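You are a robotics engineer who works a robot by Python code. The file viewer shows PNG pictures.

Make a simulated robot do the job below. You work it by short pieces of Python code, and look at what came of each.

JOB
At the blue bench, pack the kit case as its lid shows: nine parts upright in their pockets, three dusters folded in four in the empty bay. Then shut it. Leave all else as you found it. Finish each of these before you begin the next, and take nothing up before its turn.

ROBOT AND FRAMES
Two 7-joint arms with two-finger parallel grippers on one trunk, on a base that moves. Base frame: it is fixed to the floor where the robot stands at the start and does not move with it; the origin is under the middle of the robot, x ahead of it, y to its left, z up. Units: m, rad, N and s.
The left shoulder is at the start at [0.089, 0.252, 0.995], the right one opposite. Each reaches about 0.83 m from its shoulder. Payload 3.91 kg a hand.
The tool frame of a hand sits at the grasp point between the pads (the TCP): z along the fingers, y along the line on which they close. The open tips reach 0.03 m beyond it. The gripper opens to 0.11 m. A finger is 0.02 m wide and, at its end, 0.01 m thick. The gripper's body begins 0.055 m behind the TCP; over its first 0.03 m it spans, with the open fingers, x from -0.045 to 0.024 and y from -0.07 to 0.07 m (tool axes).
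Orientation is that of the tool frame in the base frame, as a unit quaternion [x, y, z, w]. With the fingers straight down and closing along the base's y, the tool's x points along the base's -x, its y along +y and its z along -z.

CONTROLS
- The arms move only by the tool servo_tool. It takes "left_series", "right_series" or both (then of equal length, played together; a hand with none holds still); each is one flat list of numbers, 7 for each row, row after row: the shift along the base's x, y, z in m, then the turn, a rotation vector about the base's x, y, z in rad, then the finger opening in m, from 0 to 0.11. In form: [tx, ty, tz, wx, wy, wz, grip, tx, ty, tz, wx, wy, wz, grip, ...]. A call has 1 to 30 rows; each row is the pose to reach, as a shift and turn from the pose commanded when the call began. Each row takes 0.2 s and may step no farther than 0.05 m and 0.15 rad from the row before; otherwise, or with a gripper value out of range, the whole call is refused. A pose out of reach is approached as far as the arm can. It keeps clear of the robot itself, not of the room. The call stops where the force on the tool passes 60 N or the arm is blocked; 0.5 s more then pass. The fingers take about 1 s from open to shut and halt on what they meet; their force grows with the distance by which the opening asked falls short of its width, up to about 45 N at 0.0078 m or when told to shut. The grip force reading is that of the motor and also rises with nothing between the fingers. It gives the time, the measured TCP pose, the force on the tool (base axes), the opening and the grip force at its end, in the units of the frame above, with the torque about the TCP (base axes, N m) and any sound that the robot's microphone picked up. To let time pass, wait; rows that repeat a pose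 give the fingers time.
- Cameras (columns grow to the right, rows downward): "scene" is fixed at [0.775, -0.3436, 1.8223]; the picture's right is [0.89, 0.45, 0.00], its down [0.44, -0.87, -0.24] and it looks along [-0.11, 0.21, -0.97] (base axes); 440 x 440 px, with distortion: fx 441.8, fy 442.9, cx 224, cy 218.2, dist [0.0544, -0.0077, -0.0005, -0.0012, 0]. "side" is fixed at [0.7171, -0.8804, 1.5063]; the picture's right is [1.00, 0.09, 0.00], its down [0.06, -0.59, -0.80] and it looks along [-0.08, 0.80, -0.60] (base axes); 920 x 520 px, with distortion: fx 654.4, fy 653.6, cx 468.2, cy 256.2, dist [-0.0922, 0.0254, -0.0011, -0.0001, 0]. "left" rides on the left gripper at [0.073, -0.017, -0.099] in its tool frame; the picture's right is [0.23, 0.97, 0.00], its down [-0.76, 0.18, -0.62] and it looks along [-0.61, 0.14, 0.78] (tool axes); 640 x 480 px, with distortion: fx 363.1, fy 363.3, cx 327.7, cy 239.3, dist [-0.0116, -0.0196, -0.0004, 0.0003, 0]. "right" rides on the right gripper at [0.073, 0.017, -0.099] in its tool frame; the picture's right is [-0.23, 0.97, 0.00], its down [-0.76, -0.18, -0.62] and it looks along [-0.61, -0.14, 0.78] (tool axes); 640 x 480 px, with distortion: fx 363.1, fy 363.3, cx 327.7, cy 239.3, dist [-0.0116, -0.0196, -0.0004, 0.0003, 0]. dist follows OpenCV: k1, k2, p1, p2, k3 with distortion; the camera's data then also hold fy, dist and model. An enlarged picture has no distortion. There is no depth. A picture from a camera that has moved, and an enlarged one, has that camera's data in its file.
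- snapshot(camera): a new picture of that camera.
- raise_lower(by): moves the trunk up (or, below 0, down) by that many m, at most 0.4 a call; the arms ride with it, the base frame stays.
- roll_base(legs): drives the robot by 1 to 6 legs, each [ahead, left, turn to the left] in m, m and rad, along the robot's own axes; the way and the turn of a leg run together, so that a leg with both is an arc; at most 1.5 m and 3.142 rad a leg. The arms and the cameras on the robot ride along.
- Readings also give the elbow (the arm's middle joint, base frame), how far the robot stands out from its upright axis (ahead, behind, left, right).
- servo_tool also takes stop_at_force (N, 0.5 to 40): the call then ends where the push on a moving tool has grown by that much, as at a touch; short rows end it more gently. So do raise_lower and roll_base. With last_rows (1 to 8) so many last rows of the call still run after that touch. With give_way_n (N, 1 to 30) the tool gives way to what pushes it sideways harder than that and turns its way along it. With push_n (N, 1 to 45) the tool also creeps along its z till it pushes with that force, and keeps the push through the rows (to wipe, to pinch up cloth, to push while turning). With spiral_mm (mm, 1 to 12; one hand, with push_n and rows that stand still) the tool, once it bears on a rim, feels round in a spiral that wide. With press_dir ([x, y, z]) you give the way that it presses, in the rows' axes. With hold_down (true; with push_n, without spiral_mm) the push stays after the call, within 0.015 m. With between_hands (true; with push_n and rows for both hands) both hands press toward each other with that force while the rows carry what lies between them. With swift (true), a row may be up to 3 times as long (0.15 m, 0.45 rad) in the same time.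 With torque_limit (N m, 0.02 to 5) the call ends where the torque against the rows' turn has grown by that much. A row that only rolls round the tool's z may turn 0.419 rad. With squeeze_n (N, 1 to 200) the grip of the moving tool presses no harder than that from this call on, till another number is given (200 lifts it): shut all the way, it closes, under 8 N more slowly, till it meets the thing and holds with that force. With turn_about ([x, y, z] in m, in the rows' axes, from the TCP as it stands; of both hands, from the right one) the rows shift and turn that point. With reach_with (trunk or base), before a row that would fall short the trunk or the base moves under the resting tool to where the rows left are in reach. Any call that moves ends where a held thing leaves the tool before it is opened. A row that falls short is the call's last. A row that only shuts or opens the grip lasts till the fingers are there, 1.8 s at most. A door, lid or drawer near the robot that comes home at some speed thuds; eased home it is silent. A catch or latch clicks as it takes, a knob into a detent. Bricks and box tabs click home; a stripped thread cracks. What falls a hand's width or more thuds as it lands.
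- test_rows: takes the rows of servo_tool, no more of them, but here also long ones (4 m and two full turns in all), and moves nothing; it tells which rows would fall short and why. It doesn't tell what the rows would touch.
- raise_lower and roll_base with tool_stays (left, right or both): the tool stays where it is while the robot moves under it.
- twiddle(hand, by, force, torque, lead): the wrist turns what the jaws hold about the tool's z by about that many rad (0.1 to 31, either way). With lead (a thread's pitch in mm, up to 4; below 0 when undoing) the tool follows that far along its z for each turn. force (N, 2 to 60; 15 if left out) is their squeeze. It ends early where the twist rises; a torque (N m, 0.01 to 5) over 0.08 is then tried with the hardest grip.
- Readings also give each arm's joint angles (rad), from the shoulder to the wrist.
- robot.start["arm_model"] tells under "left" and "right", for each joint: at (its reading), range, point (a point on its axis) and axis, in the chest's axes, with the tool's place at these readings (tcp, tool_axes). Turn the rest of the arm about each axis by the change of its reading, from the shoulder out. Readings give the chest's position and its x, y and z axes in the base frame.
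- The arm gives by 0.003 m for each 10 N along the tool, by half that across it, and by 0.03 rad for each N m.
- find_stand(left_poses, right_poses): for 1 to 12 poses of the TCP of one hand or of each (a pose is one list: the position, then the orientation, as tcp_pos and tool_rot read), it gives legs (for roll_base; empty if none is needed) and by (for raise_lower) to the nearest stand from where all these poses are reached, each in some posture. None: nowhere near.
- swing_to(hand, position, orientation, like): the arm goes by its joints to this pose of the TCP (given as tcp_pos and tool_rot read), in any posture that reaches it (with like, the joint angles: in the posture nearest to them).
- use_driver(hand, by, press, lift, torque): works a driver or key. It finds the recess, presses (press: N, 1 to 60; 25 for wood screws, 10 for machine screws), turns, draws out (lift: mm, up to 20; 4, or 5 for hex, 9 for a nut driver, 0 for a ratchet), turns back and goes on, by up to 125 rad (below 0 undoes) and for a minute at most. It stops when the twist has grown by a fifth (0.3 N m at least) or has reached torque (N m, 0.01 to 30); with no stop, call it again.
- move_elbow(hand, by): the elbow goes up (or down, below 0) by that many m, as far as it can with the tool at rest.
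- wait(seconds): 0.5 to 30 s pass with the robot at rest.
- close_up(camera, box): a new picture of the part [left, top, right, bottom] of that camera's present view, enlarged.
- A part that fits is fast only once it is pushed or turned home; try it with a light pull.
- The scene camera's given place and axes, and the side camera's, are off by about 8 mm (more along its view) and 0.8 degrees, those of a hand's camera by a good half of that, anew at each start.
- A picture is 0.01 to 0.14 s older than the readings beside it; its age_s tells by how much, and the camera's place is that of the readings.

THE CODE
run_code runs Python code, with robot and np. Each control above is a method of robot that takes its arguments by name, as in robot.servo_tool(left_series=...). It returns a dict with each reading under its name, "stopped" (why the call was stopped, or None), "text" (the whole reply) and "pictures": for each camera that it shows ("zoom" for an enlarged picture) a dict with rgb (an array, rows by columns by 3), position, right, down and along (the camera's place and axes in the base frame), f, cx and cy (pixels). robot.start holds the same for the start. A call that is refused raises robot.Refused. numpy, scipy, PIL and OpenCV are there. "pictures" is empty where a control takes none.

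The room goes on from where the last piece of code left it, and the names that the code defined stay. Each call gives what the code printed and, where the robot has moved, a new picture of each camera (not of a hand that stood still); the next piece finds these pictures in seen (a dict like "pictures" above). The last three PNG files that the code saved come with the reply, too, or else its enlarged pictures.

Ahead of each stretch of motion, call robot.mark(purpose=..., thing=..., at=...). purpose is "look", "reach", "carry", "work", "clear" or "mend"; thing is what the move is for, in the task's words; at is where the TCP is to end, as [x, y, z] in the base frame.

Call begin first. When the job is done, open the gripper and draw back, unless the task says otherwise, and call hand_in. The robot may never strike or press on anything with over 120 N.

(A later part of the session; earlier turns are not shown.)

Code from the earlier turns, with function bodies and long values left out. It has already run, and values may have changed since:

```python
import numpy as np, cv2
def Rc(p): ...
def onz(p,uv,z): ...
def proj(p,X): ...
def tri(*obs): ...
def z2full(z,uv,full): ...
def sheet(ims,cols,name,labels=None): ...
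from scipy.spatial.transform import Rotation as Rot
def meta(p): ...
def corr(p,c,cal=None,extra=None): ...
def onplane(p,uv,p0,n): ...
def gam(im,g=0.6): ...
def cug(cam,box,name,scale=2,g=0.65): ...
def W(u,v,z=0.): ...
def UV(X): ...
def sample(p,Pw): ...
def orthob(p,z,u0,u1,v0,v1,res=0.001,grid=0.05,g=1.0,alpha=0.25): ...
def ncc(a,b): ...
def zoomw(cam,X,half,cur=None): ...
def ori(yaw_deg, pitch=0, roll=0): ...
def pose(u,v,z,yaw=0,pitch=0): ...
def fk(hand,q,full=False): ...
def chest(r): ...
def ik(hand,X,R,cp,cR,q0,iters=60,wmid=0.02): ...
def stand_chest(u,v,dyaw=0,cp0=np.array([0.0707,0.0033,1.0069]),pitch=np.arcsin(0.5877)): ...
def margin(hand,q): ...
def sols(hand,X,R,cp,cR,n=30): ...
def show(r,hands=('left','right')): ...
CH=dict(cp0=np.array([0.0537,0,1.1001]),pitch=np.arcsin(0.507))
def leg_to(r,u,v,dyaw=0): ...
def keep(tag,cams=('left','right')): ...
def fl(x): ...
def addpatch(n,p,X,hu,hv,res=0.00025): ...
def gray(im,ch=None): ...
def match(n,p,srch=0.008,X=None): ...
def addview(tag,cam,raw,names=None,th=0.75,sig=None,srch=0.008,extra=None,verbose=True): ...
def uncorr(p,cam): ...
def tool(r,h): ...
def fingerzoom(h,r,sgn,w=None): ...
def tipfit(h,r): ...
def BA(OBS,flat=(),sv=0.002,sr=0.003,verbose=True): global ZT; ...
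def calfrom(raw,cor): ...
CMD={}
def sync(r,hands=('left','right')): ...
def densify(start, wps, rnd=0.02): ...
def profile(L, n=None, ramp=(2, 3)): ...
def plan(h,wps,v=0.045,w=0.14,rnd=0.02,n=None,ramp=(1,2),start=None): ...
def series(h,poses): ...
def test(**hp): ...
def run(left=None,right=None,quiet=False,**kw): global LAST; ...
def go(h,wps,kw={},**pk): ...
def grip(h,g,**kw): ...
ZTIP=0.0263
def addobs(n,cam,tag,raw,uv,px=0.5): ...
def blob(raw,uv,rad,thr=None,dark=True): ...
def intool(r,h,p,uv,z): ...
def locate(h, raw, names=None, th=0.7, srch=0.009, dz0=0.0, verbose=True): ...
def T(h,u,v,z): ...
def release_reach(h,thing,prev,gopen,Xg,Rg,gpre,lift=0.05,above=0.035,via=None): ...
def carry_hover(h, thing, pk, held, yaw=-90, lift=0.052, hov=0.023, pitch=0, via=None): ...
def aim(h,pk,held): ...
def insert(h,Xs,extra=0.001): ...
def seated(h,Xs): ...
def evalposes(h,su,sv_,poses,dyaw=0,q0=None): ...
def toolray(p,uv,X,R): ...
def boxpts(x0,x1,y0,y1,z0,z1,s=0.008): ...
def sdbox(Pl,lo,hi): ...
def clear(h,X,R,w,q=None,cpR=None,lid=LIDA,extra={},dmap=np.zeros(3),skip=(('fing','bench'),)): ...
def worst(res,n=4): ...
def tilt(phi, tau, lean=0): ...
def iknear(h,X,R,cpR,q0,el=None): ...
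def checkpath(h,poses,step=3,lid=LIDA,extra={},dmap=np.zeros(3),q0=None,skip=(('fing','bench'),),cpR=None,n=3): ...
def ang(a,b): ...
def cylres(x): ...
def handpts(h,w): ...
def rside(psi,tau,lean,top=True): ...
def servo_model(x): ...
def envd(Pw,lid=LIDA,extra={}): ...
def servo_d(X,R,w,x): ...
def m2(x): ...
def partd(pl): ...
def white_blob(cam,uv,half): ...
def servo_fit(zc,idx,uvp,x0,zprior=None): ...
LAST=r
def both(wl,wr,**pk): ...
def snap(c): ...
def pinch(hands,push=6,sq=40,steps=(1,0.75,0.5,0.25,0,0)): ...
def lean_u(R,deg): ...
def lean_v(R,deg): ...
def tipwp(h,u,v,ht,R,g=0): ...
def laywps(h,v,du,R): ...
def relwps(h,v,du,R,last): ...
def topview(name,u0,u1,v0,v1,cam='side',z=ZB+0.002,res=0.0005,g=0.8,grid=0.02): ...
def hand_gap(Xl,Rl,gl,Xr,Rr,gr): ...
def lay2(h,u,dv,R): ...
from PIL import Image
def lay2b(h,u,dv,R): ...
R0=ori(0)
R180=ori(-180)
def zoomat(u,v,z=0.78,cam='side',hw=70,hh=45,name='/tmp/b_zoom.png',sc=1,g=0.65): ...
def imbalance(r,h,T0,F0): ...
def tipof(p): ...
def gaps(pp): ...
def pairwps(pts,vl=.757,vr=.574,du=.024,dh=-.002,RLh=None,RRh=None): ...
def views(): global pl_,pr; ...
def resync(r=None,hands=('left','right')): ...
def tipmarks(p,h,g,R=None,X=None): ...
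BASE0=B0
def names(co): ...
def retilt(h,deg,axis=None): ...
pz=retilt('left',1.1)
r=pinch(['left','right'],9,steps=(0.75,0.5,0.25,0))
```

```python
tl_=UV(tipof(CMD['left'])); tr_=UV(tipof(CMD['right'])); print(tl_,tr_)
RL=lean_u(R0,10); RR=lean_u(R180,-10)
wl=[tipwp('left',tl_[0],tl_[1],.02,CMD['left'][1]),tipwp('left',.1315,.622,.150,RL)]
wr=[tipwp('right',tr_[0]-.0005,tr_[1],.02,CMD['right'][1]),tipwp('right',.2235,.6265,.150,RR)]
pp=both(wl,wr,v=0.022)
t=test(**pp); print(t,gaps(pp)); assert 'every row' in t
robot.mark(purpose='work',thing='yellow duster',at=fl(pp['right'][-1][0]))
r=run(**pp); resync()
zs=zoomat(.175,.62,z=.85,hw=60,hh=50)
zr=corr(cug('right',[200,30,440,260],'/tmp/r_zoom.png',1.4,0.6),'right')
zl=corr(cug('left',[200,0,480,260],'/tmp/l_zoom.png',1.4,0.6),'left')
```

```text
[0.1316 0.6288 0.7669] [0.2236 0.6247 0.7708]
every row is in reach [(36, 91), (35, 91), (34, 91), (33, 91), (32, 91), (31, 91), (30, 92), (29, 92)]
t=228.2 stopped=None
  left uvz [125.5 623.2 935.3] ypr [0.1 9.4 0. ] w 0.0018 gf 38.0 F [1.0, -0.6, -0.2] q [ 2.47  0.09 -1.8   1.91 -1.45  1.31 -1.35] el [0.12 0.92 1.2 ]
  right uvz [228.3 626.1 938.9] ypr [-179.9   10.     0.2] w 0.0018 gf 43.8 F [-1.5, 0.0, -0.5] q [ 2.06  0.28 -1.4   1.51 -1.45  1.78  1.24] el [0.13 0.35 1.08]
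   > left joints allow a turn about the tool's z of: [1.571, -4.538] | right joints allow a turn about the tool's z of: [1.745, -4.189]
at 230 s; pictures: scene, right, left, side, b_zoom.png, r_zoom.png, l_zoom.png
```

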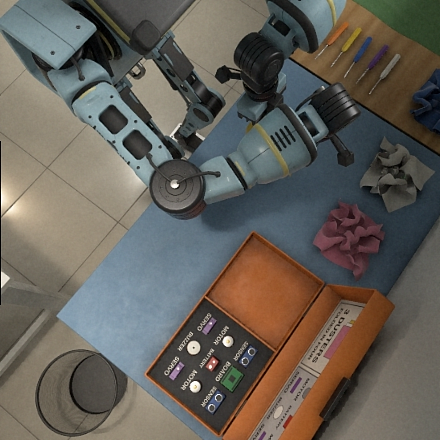

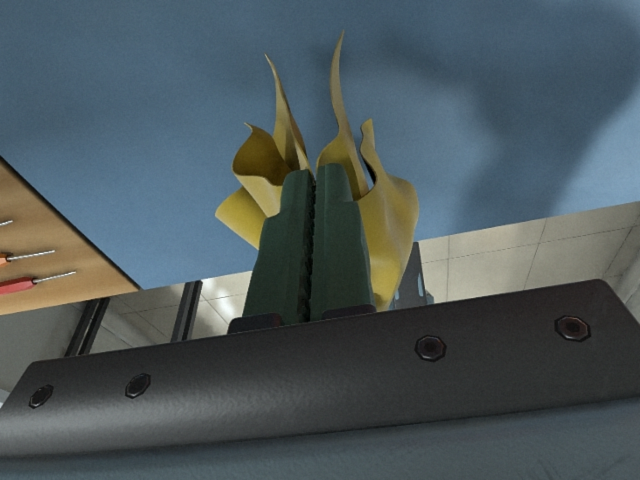

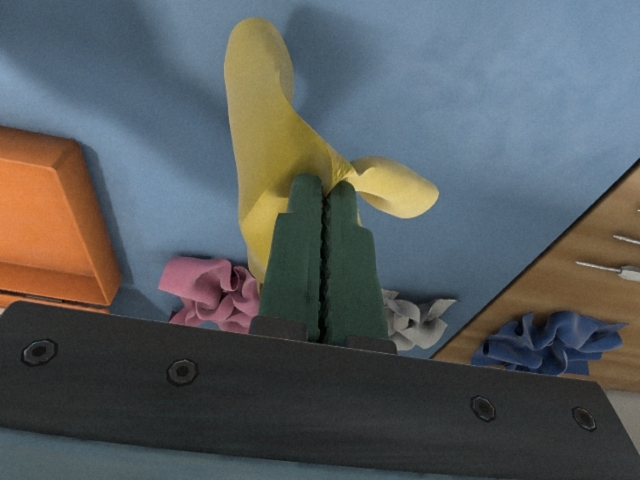

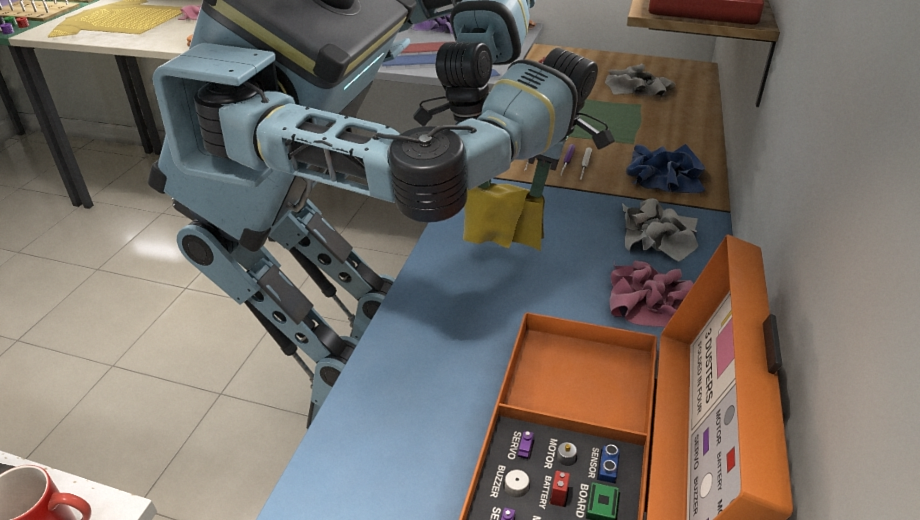

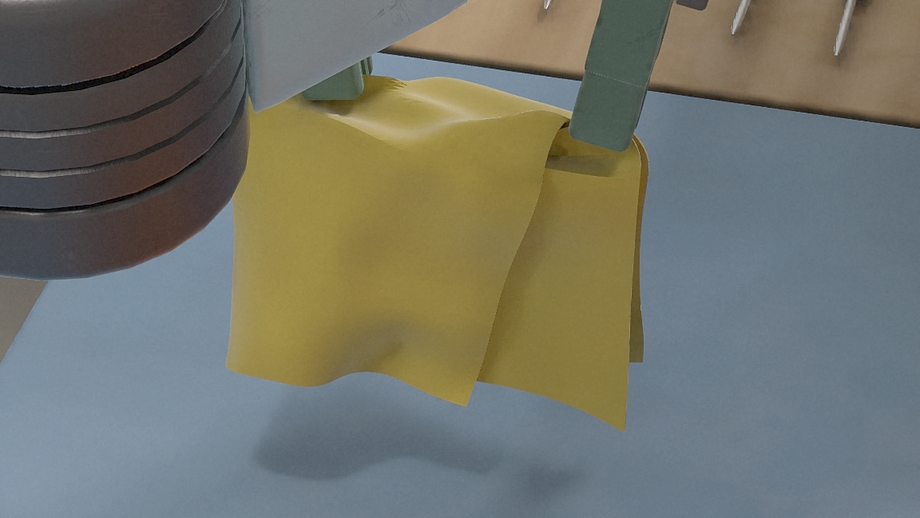

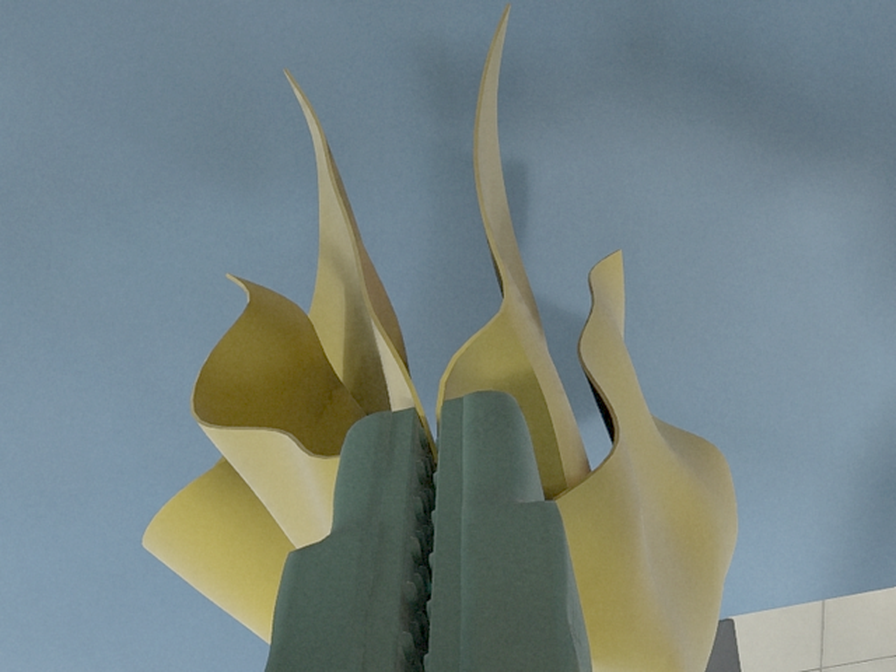

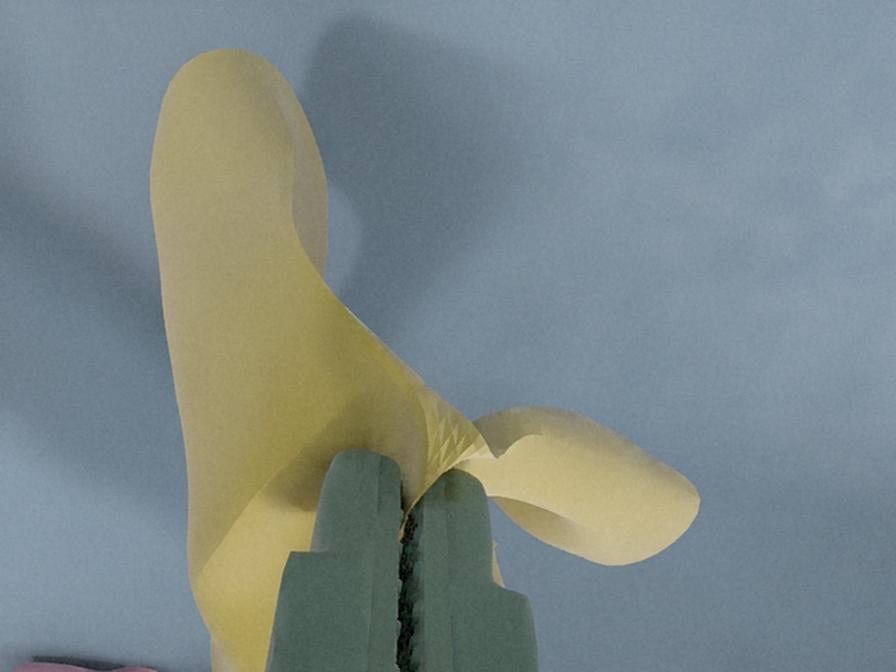

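```python
def T2(*o):
    X,e=tri(*o); return np.round(UV(X)*1000),e
f=1/1.4
print('R inner',T2((zs,(625,431)),(zr,(507*f,5*f))))
print('L inner',T2((zs,(643,362)),(zr,(285*f,70*f))))
print('R outer',T2((zs,(466,405)),(zr,(621*f,250*f))))
print('R fold',T2((zs,(227,369)),(zl,(225*f,50*f))))
print('L fold',T2((zr,(142*f,543*f)),(zl,(698*f,495*f))))
for zz_ in(.79,.80,.81): print('L outer',np.round(UV(onz(zr,(228*f,275*f),zz_))*1000))
```

```text
R inner (array([239., 607., 797.]), [0.0003, 0.0003])
L inner (array([237., 655., 794.]), [0.0002, 0.0002])
R outer (array([186., 593., 808.]), [0.0014, 0.0014])
R fold (array([103., 578., 818.]), [0.0003, 0.0003])
L fold (array([165., 707., 845.]), [0.0056, 0.0056])
L outer [194. 686. 790.]
L outer [199. 682. 800.]
L outer [205. 679. 810.]
at 230 s; pictures: none, as the robot has not moved
```

```python
print(CH)
RRh=lean_v(ori(-90),40)
def RLt(t): return lean_v(ori(90),-t)
for t_ in(60,75,90):
    wl=[tipwp('left',.125,.63,.18,RL,.02),tipwp('left',.13,.74,.21,lean_v(ori(40),-25),.05),tipwp('left',.21,.72,.205,RLt(t_),.08),tipwp('left',.21,.60,.195,RLt(t_),.08),tipwp('left',.21,.69,.315,RLt(15),0)]
    pl=plan('left',wl)
    print(t_,test(left=pl)); checkpath('left',pl,6)
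wr=[tipwp('right',.23,.60,.25,lean_v(ori(-160),10)),tipwp('right',.21,.58,.315,RRh)]
pr_=plan('right',wr); print(test(right=pr_)); checkpath('right',pr_,4)
```

```text
{'cp0': array([0.0537, 0.    , 1.1001]), 'pitch': np.float64(0.5317007169557096)}
60 every row is in reach
0 [122. 630. 964.] e0.000 m0.46 el [0.11 0.93 1.22] [('elbow-shelf', 158), ('upper-shelf', 163), ('fore-shelf', 172)]
6 [130. 744. 996.] e0.000 m0.35 el [0.06 1.12 1.17] [('fore-shelf', 150), ('wrist-shelf', 155), ('body-shelf', 168)]
12 [189. 745. 986.] e0.000 m0.52 el [0.04 1.16 1.11] [('wrist-shelf', 76), ('fore-shelf', 98), ('body-shelf', 101)]
18 [ 210.  642. 1007.] e0.000 m0.60 el [0.09 1.07 1.16] [('fore-shelf', 84), ('wrist-shelf', 100), ('elbow-shelf', 126)]
23 [ 210.  697. 1105.] e0.000 m0.24 el [0.06 1.02 1.27] [('fore-shelf', 130), ('body-shelf', 141), ('wrist-shelf', 152)]
75 every row is in reach
0 [122. 630. 964.] e0.000 m0.46 el [0.11 0.93 1.22] [('elbow-shelf', 158), ('upper-shelf', 163), ('fore-shelf', 172)]
6 [130. 745. 996.] e0.000 m0.35 el [0.06 1.12 1.17] [('fore-shelf', 150), ('wrist-shelf', 154), ('body-shelf', 168)]
12 [181. 747. 984.] e0.000 m0.52 el [0.03 1.17 1.09] [('wrist-shelf', 80), ('fore-shelf', 103), ('body-shelf', 107)]
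18 [210. 629. 973.] e0.000 m0.64 el [0.09 1.09 1.07] [('fore-shelf', 99), ('wrist-shelf', 108), ('elbow-shelf', 139)]
24 [ 210.  686. 1083.] e0.000 m0.18 el [0.05 1.03 1.28] [('fore-shelf', 114), ('wrist-shelf', 126), ('body-shelf', 129)]
26 [ 210.  697. 1105.] e0.000 m0.11 el [0.05 1.01 1.3 ] [('fore-shelf', 137), ('body-shelf', 141), ('wrist-shelf', 152)]
90 every row is in reach
0 [122. 630. 964.] e0.000 m0.45 el [0.11 0.93 1.22] [('elbow-shelf', 158), ('upper-shelf', 163), ('fore-shelf', 172)]
6 [130. 745. 997.] e0.000 m0.34 el [0.06 1.12 1.17] [('fore-shelf', 150), ('wrist-shelf', 154), ('body-shelf', 166)]
12 [175. 748. 982.] e0.000 m0.52 el [0.02 1.17 1.07] [('wrist-shelf', 83), ('fore-shelf', 107), ('body-shelf', 113)]
18 [210. 668. 963.] e0.000 m0.66 el [0.04 1.12 0.97] [('fore-bench', 137), ('cam-shelf', 137), ('elbow-bench', 140)]
24 [ 210.  665. 1040.] e0.000 m0.30 el [0.06 1.07 1.24] [('wrist-shelf', 86), ('fore-shelf', 86), ('body-shelf', 113)]
29 [ 210.  697. 1105.] e0.000 m0.00 el [0.03 0.99 1.33] [('body-shelf', 141), ('fore-shelf', 144), ('wrist-shelf', 152)]
every row is in reach
0 [229. 620. 961.] e0.000 m0.23 el [0.12 0.34 1.09] [('body-shelf', 217), ('fing-case', 218), ('wrist-shelf', 225)]
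4 [ 227.  591. 1052.] e0.000 m0.29 el [0.11 0.28 1.12] [('cam-wall', 263), ('fing-case', 266), ('body-shelf', 268)]
8 [ 219.  577. 1077.] e0.000 m0.41 el [0.09 0.25 1.1 ] [('elbow-bench', 268), ('upper-bench', 271), ('elbow-case', 272)]
12 [ 211.  564. 1100.] e0.000 m0.47 el [0.08 0.23 1.07] [('elbow-bench', 245), ('upper-bench', 250), ('elbow-case', 259)]
13 [ 210.  563. 1103.] e0.000 m0.47 el [0.07 0.23 1.07] [('elbow-bench', 243), ('upper-bench', 248), ('elbow-case', 258)]
at 230 s; pictures: scene, side
```

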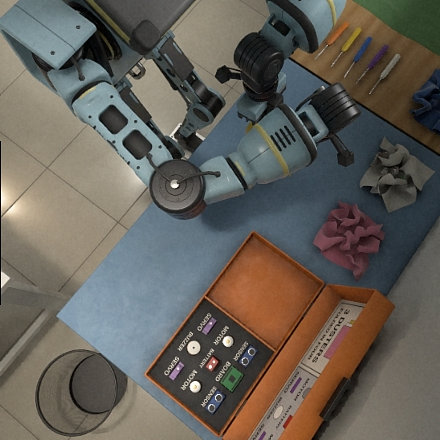

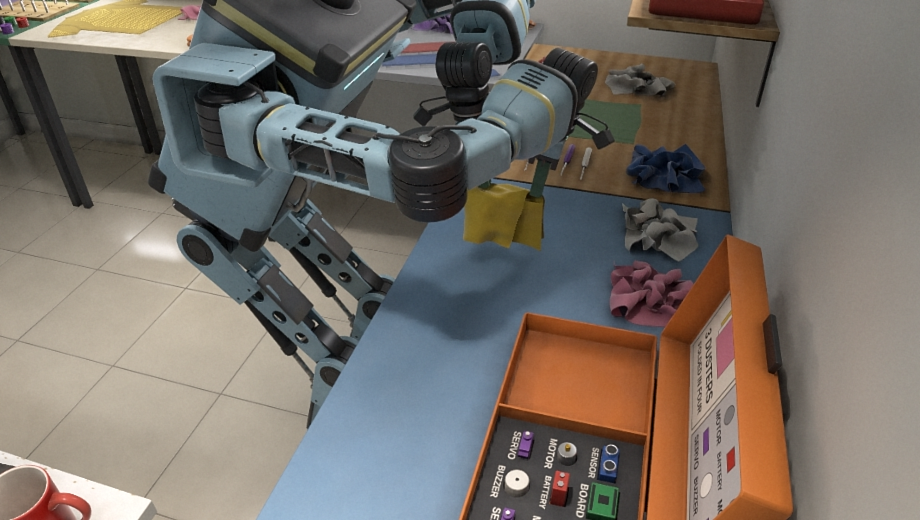

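```python
p1=both([tipwp('left',.1305,.622,.235,RL)],[tipwp('right',.2235,.6265,.235,RR)],v=0.04,ramp=(1,1))
stL=[p1['left'][-1][0],RL,.022]; stR=list(p1['right'][-1])
wl=[tipwp('left',.120,.68,.245,lean_v(ori(15,8),-10),.04),tipwp('left',.14,.76,.225,lean_v(ori(55),-40),.06),tipwp('left',.21,.715,.205,RLt(75),.08)]
wr=[tipwp('right',.235,.615,.28,lean_v(ori(-168,6),5)),tipwp('right',.21,.58,.315,RRh)]
n=max(len(plan('left',wl,start=stL)),len(plan('right',wr,start=stR)))
pp=dict(left=p1['left']+[stL]+plan('left',wl,start=stL,n=n),right=p1['right']+[stR]+plan('right',wr,start=stR,n=n))
t=test(**pp); print(t,len(pp['left']),gaps(pp)); assert 'every row' in t
checkpath('left',pp['left'],5)
assert min(g for g,_ in gaps(pp))>20
robot.mark(purpose='mend',thing='yellow duster',at=fl(pp['right'][-1][0]))
r=run(**pp); resync()
zs=zoomat(.21,.58,z=.93,hw=110,hh=95)
pl_=snap('left'); Image.fromarray(gam(pl_['rgb'],.7)).resize((1280,960),Image.LANCZOS).save('/tmp/l.png')
```

```text
every row is in reach 21 [(30, 93), (30, 93), (30, 93), (30, 93), (33, 101), (49, 121), (55, 139), (50, 145), (71, 153), (91, 161), (110, 170), (129, 180), (143, 190), (149, 196), (146, 190), (145, 185), (148, 181), (154, 177), (160, 176), (165, 175), (169, 176)]
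0 [126. 623. 961.] e0.000 m0.47 el [0.11 0.92 1.21] [('elbow-shelf', 156), ('upper-shelf', 161), ('fore-shelf', 172)]
5 [ 119.  665. 1032.] e0.000 m0.38 el [0.09 0.99 1.24] [('fore-shelf', 178), ('elbow-shelf', 178), ('upper-shelf', 185)]
10 [ 131.  740. 1019.] e0.000 m0.36 el [0.05 1.12 1.18] [('fore-shelf', 151), ('wrist-shelf', 152), ('body-shelf', 164)]
15 [165. 764. 998.] e0.000 m0.42 el [0.01 1.18 1.11] [('wrist-shelf', 102), ('body-shelf', 111), ('fore-shelf', 124)]
20 [210. 740. 976.] e0.000 m0.58 el [0.02 1.17 1.04] [('cam-shelf', 94), ('wrist-shelf', 96), ('body-shelf', 104)]
t=235.1 stopped=None
  left uvz [210.5 740.8 976.7] ypr [ 89.5 -74.8  -0.5] w 0.0798 gf 0.0 F [-3.0, 0.3, 1.7] q [ 1.86  0.92 -1.45  1.93 -0.62  0.61 -1.21] el [0.02 1.17 1.04]
  right uvz [ 210.6  563.  1102.3] ypr [-90.2 -40.4  -0.2] w 0.0018 gf 43.2 F [-0.1, -0.1, -0.3] q [ 2.07  0.73 -1.03  1.82 -1.17  1.44 -0.4 ] el [0.06 0.21 1.1 ]
   > left joints allow a turn about the tool's z of: [2.094, -5.411] | right joints allow a turn about the tool's z of: [3.84, -2.618]
at 236 s; pictures: scene, right, left, side, b_zoom.png, l.png
```

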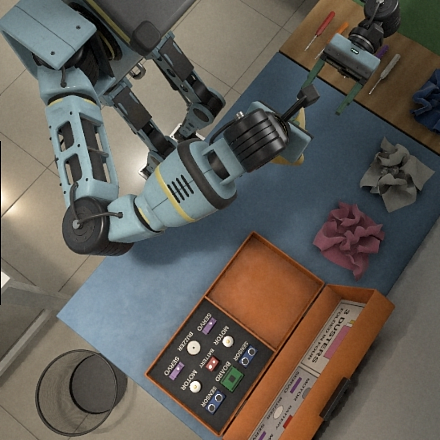

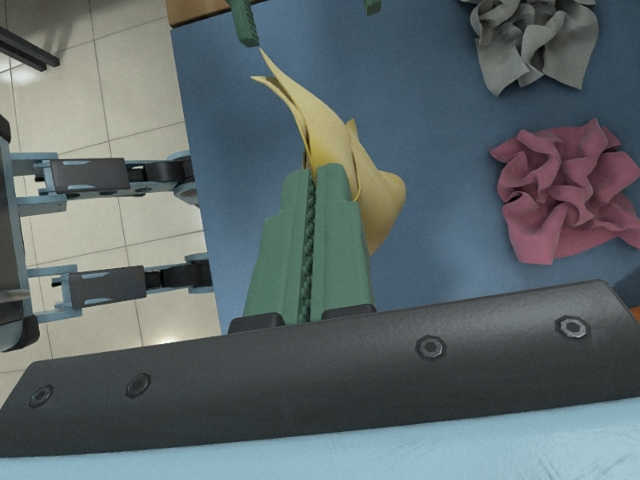

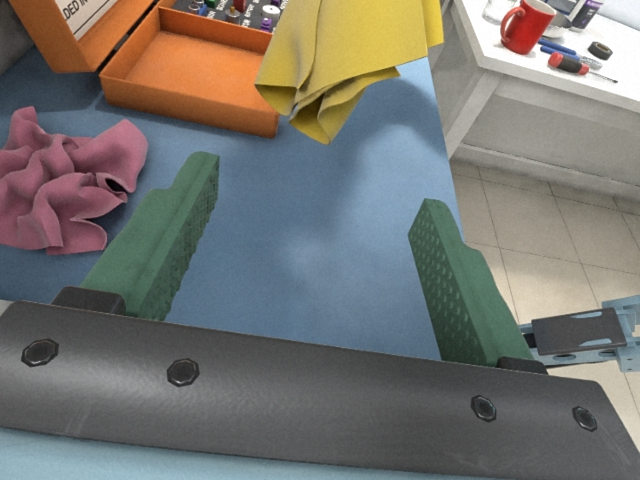

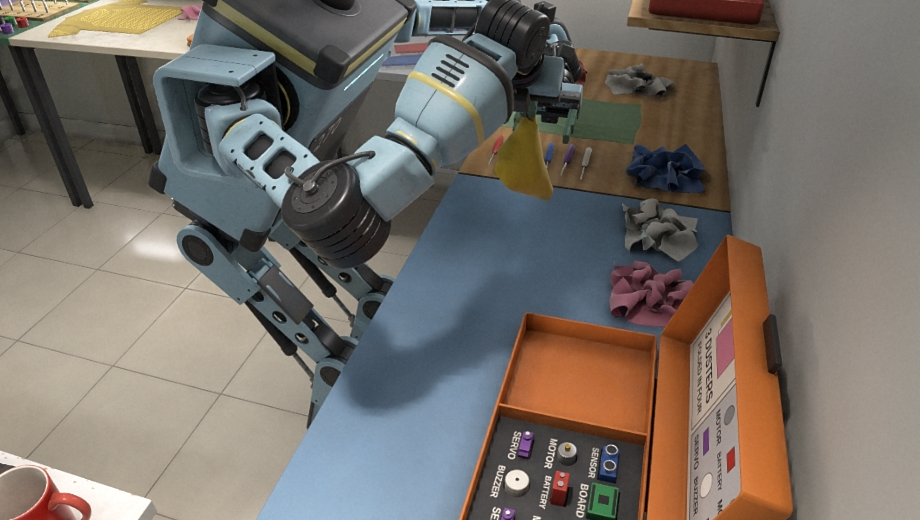

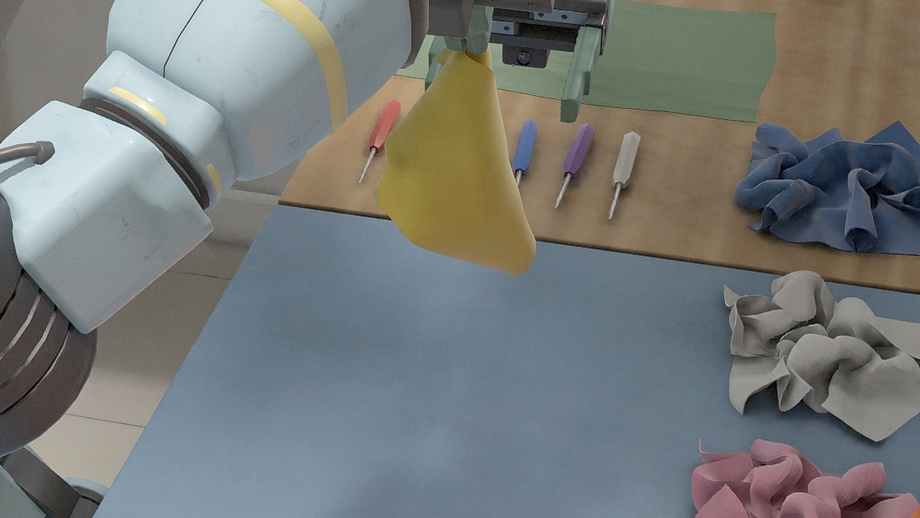

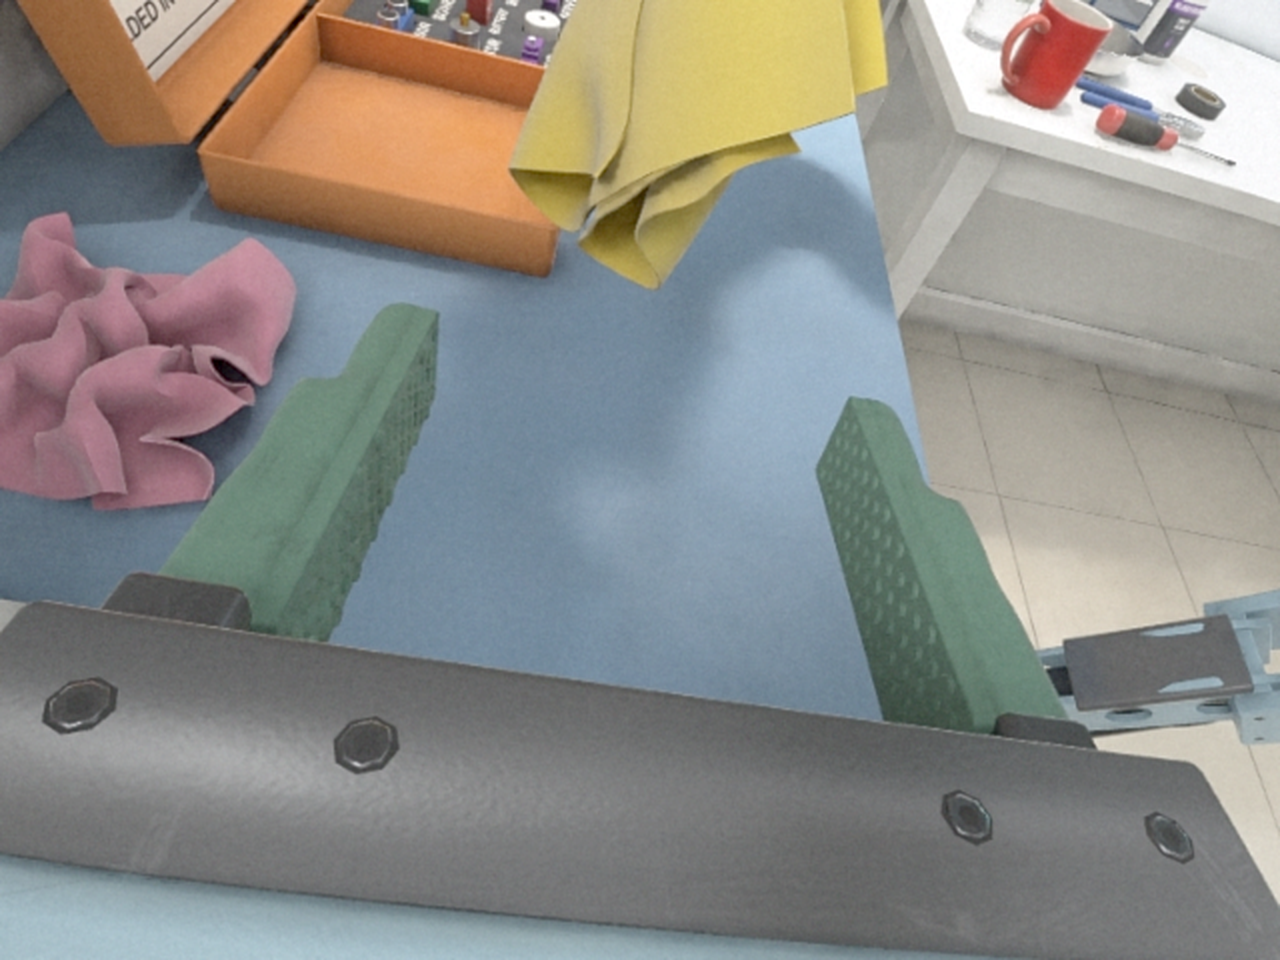

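```python
zr=corr(cug('right',[220,30,430,270],'/tmp/r_zoom.png',1.6,0.8),'right')
zl=corr(cug('left',[240,0,460,160],'/tmp/l_zoom.png',1.6,0.9),'left')
zs=zoomat(.21,.58,z=1.0,hw=50,hh=55,sc=1.5)
```

```text
at 236 s; pictures: r_zoom.png, l_zoom.png, b_zoom.png
```

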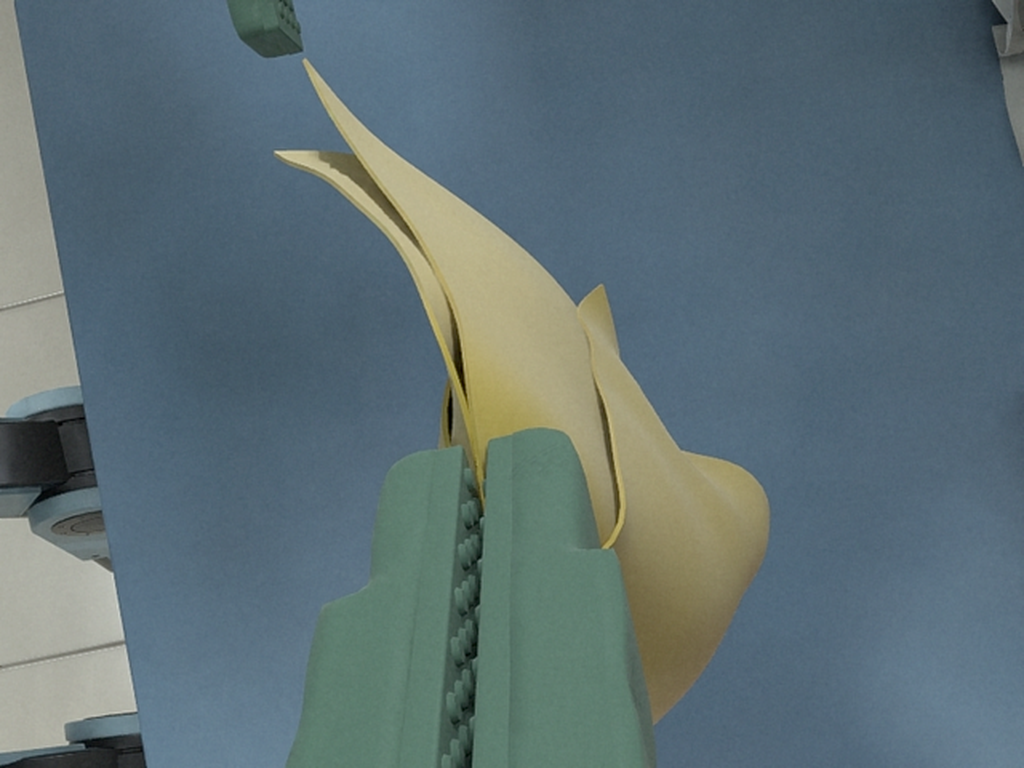

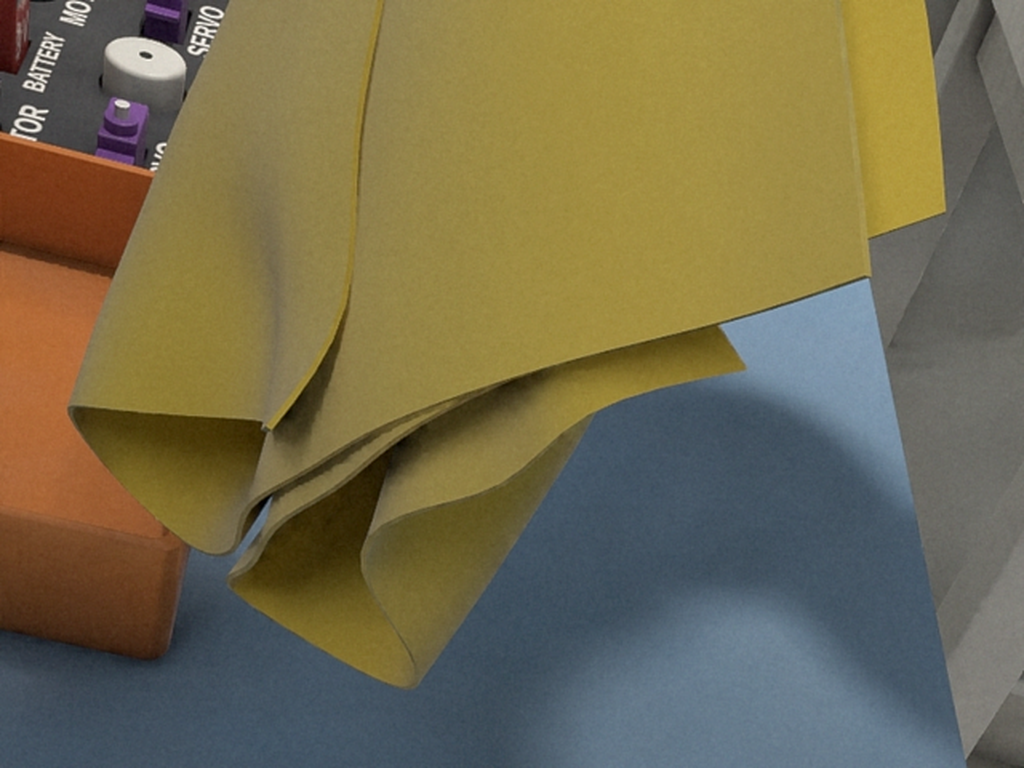

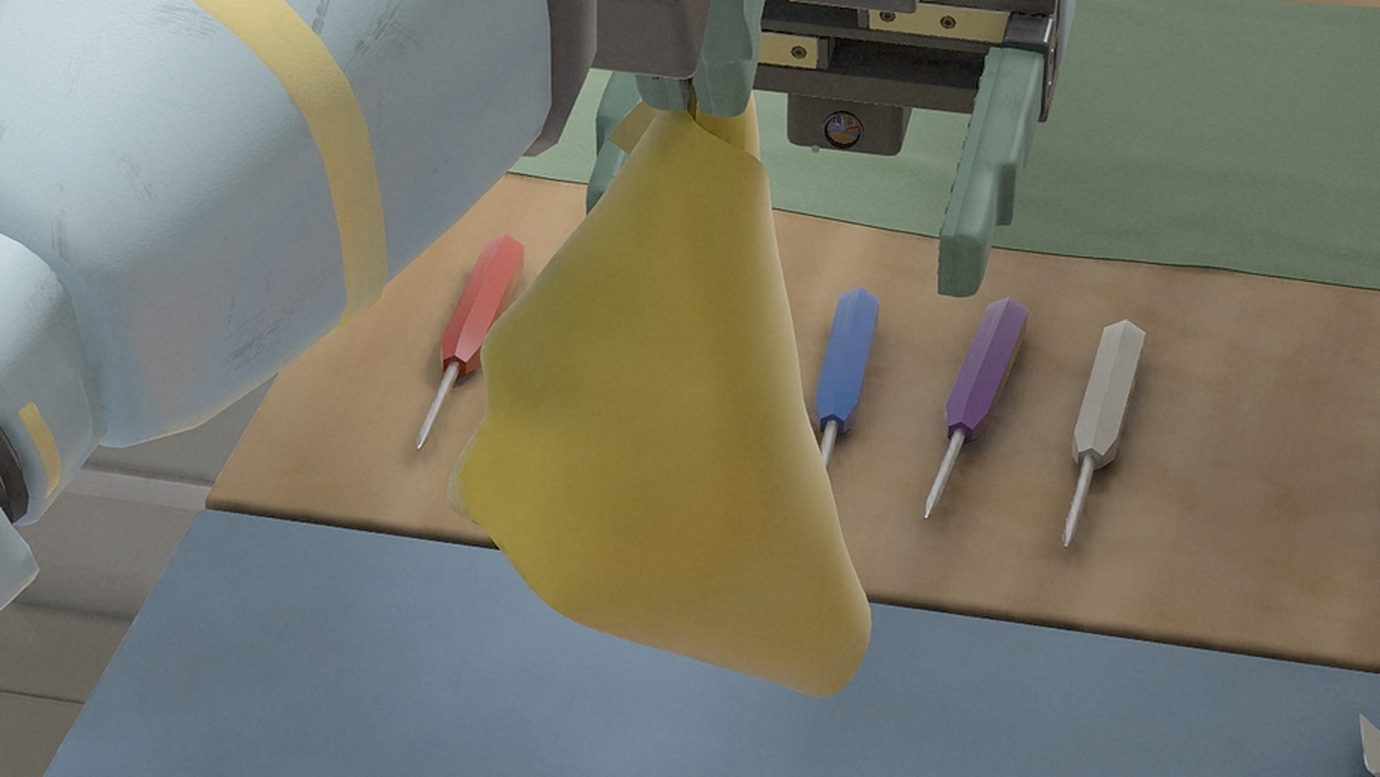

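```python
f=1/1.6
A,e=tri((zr,(305*f,60*f)),(zl,(869*f,278*f))); print('a',np.round(UV(A)*1000),e)
Bc,e=tri((zr,(275*f,152*f)),(zl,(945*f,211*f))); print('b',np.round(UV(Bc)*1000),e)
print('outer far',T2((zr,(601*f,285*f)),(zl,(268*f,428*f))))
def epi(pa,pxa,pb,polyb):
    # point on polyline (picture b) nearest to the ray through pxa
    best=None
    P=np.array(polyb,float); 
    for i in range(len(P)-1):
        for s in np.linspace(0,1,40):
            X,e=tri((pa,pxa),(pb,P[i]*(1-s)+P[i+1]*s))
            if best is None or e[0]<best[1]: best=(X,e[0])
    return np.round(UV(best[0])*1000),best[1]
topa=np.array([(305,60),(345,135),(395,205),(440,280),(460,340),(470,410)])*f
topb=np.array([(275,152),(330,178),(380,225),(415,280),(445,355),(465,420)])*f
sidea=np.array([(305,60),(350,112),(400,155),(470,205),(530,255),(577,305)])*f
print('a top',epi(zl,(857*f,140*f),zr,topa),epi(zl,(843*f,5*f),zr,topa))
print('b top',epi(zl,(935*f,100*f),zr,topb),epi(zl,(925*f,5*f),zr,topb))
print('a side',epi(zl,(722*f,322*f),zr,sidea),epi(zl,(550*f,365*f),zr,sidea))
print(UV(tipof(CMD['right']))*1000, UV(tipof(CMD['left']))*1000)
```

```text
a [ 182.  680. 1018.] [0.0016, 0.0016]
b [ 173.  664. 1018.] [0.0017, 0.0017]
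outer far (array([227., 643., 971.]), [0.0011, 0.0011])
a top (array([ 185.,  667., 1022.]), 0.0) (array([ 188.,  658., 1028.]), 0.0)
b top (array([ 178.,  659., 1024.]), 0.0) (array([ 181.,  655., 1029.]), 0.0)
a side (array([ 190.,  668., 1006.]), 0.0) (array([202., 658., 993.]), 0.0)
[ 210.5319  580.0123 1082.2582] [210.5588 715.4384 969.7835]
at 236 s; pictures: none, as the robot has not moved
```

```python
def tipw(u,v,z,R,g=0): return (W(u,v,z)-R.apply([0,0,ZTIP]),R,g)
Rg=Rot.from_euler('z',np.radians(14))*RLt(48)
wl=[tipw(.190,.690,1.012,Rot.from_euler('z',np.radians(9))*RLt(58),.074),tipw(.188,.650,1.007,Rg,.058)]
pl=plan('left',wl,v=0.025,w=0.12)
pp=dict(left=pl,right=[CMD['right']]*len(pl))
t=test(left=pl); print(t,gaps(pp)); checkpath('left',pl,3); assert 'every row' in t
robot.mark(purpose='reach',thing='yellow duster',at=fl(pl[-1][0]))
r=run(left=pl)
zr=corr(cug('right',[160,0,430,230],'/tmp/r_zoom.png',1.5,0.8),'right')
zl=corr(cug('left',[160,40,500,300],'/tmp/l_zoom.png',1.5,0.9),'left')
```

```text
every row is in reach [(157, 165), (142, 150), (127, 136), (112, 121), (101, 110), (96, 105)]
0 [205. 734. 988.] e0.000 m0.53 el [0.02 1.17 1.06] [('wrist-shelf', 92), ('body-shelf', 101), ('cam-shelf', 101)]
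3 [ 185.  696. 1025.] e0.000 m0.39 el [0.04 1.13 1.2 ] [('wrist-shelf', 121), ('fore-shelf', 132), ('body-shelf', 132)]
5 [ 183.  669. 1025.] e0.000 m0.25 el [0.05 1.08 1.24] [('fore-shelf', 137), ('wrist-shelf', 141), ('body-shelf', 153)]
t=237.6 stopped=None
  left uvz [ 183.2  668.3 1023.6] ypr [104.3 -48.1   0.6] w 0.0577 gf 0.0 F [-1.6, 0.1, 1.5] q [ 2.69  0.6  -2.04  2.1  -1.19  0.41 -0.  ] el [0.05 1.09 1.24]
   > left joints allow a turn about the tool's z of: [3.142, -3.84]
at 238 s; pictures: scene, left, side, r_zoom.png, l_zoom.png
```

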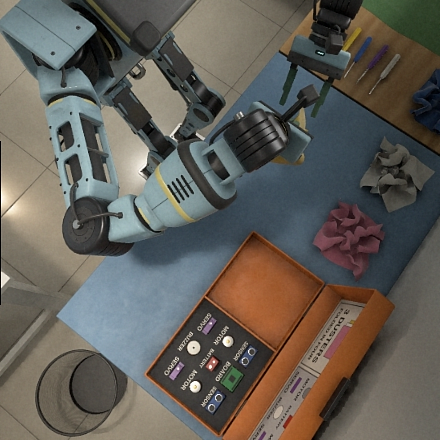

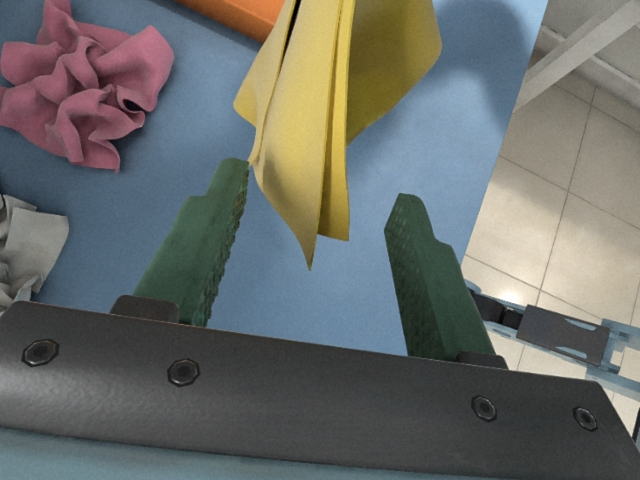

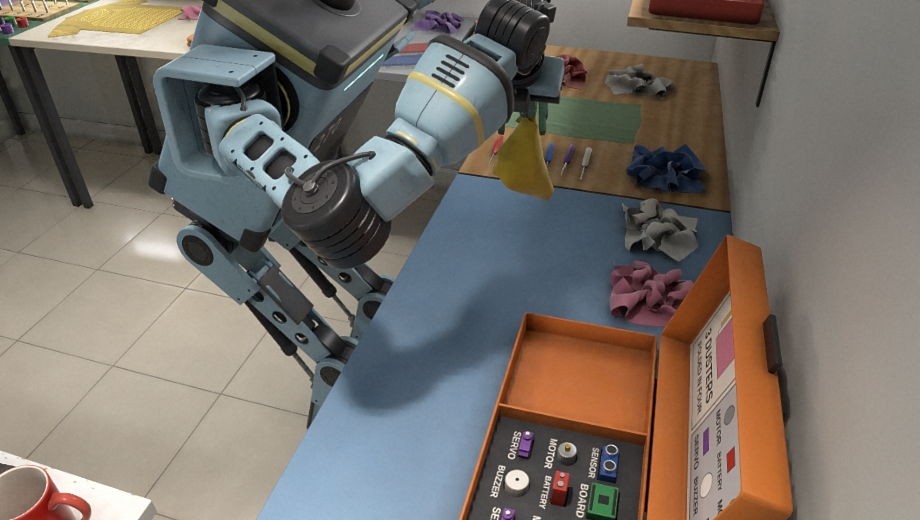

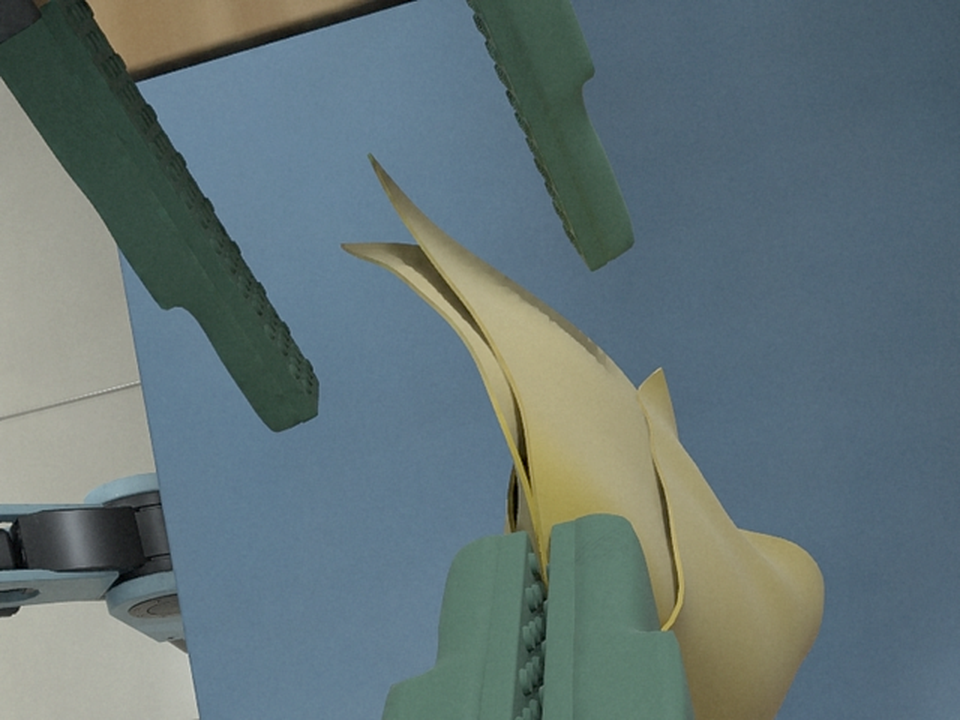

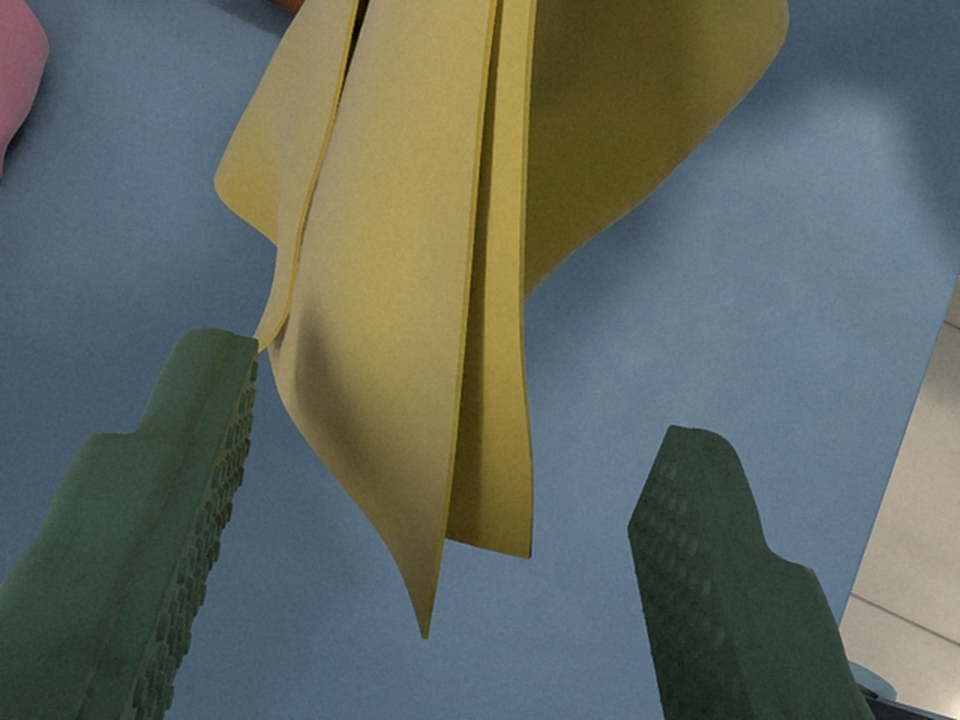

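```python
f=1/1.5
Xl,Rl=tool(LAST,'left')
for nm,a,b in(('a',(370,154),(425,638)),('b',(342,245),(530,557))):
    X,e=tri((zr,(a[0]*f,a[1]*f)),(zl,(b[0]*f,b[1]*f))); print(nm,np.round(UV(X)*1000),e,'tool',np.round(Rl.inv().apply(X-Xl)*1000))
# left fingertip corners seen by the right camera, to cancel the offset between the arms
for y in(.029,-.029):
    print(proj(zr,[Xl+Rl.apply([.01,y,ZTIP])])*1.5)
```

```text
a [ 182.  678. 1023.] [0.0008, 0.0008] tool [-7. -1. -7.]
b [ 173.  663. 1022.] [0.0009, 0.0009] tool [ 1. 11.  3.]
[[329.4592 411.7054]]
[[594.142  275.8289]]
at 238 s; pictures: none, as the robot has not moved
```

```python
X,R,g=CMD['left']; d=R.apply([0.005,0.002,-0.001])
robot.mark(purpose='work',thing='yellow duster',at=fl(X+d))
r=run(left=[[X+0.6*d,R,.044],[X+d,R,.028],[X+d,R,.014],[X+d,R,0]],squeeze_n=40)
zr=corr(cug('right',[160,0,430,230],'/tmp/r_zoom.png',1.5,0.8),'right')
```

```text
t=239.6 stopped=None
  left uvz [ 181.9  665.2 1027.8] ypr [104.4 -48.2   0.5] w 0.0024 gf 38.3 F [-2.0, -0.3, 1.8] q [ 2.68  0.59 -2.01  2.09 -1.21  0.43  0.02] el [0.05 1.08 1.24]
   > left joints allow a turn about the tool's z of: [3.142, -3.84]
at 240 s; pictures: scene, left, side, r_zoom.png
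```

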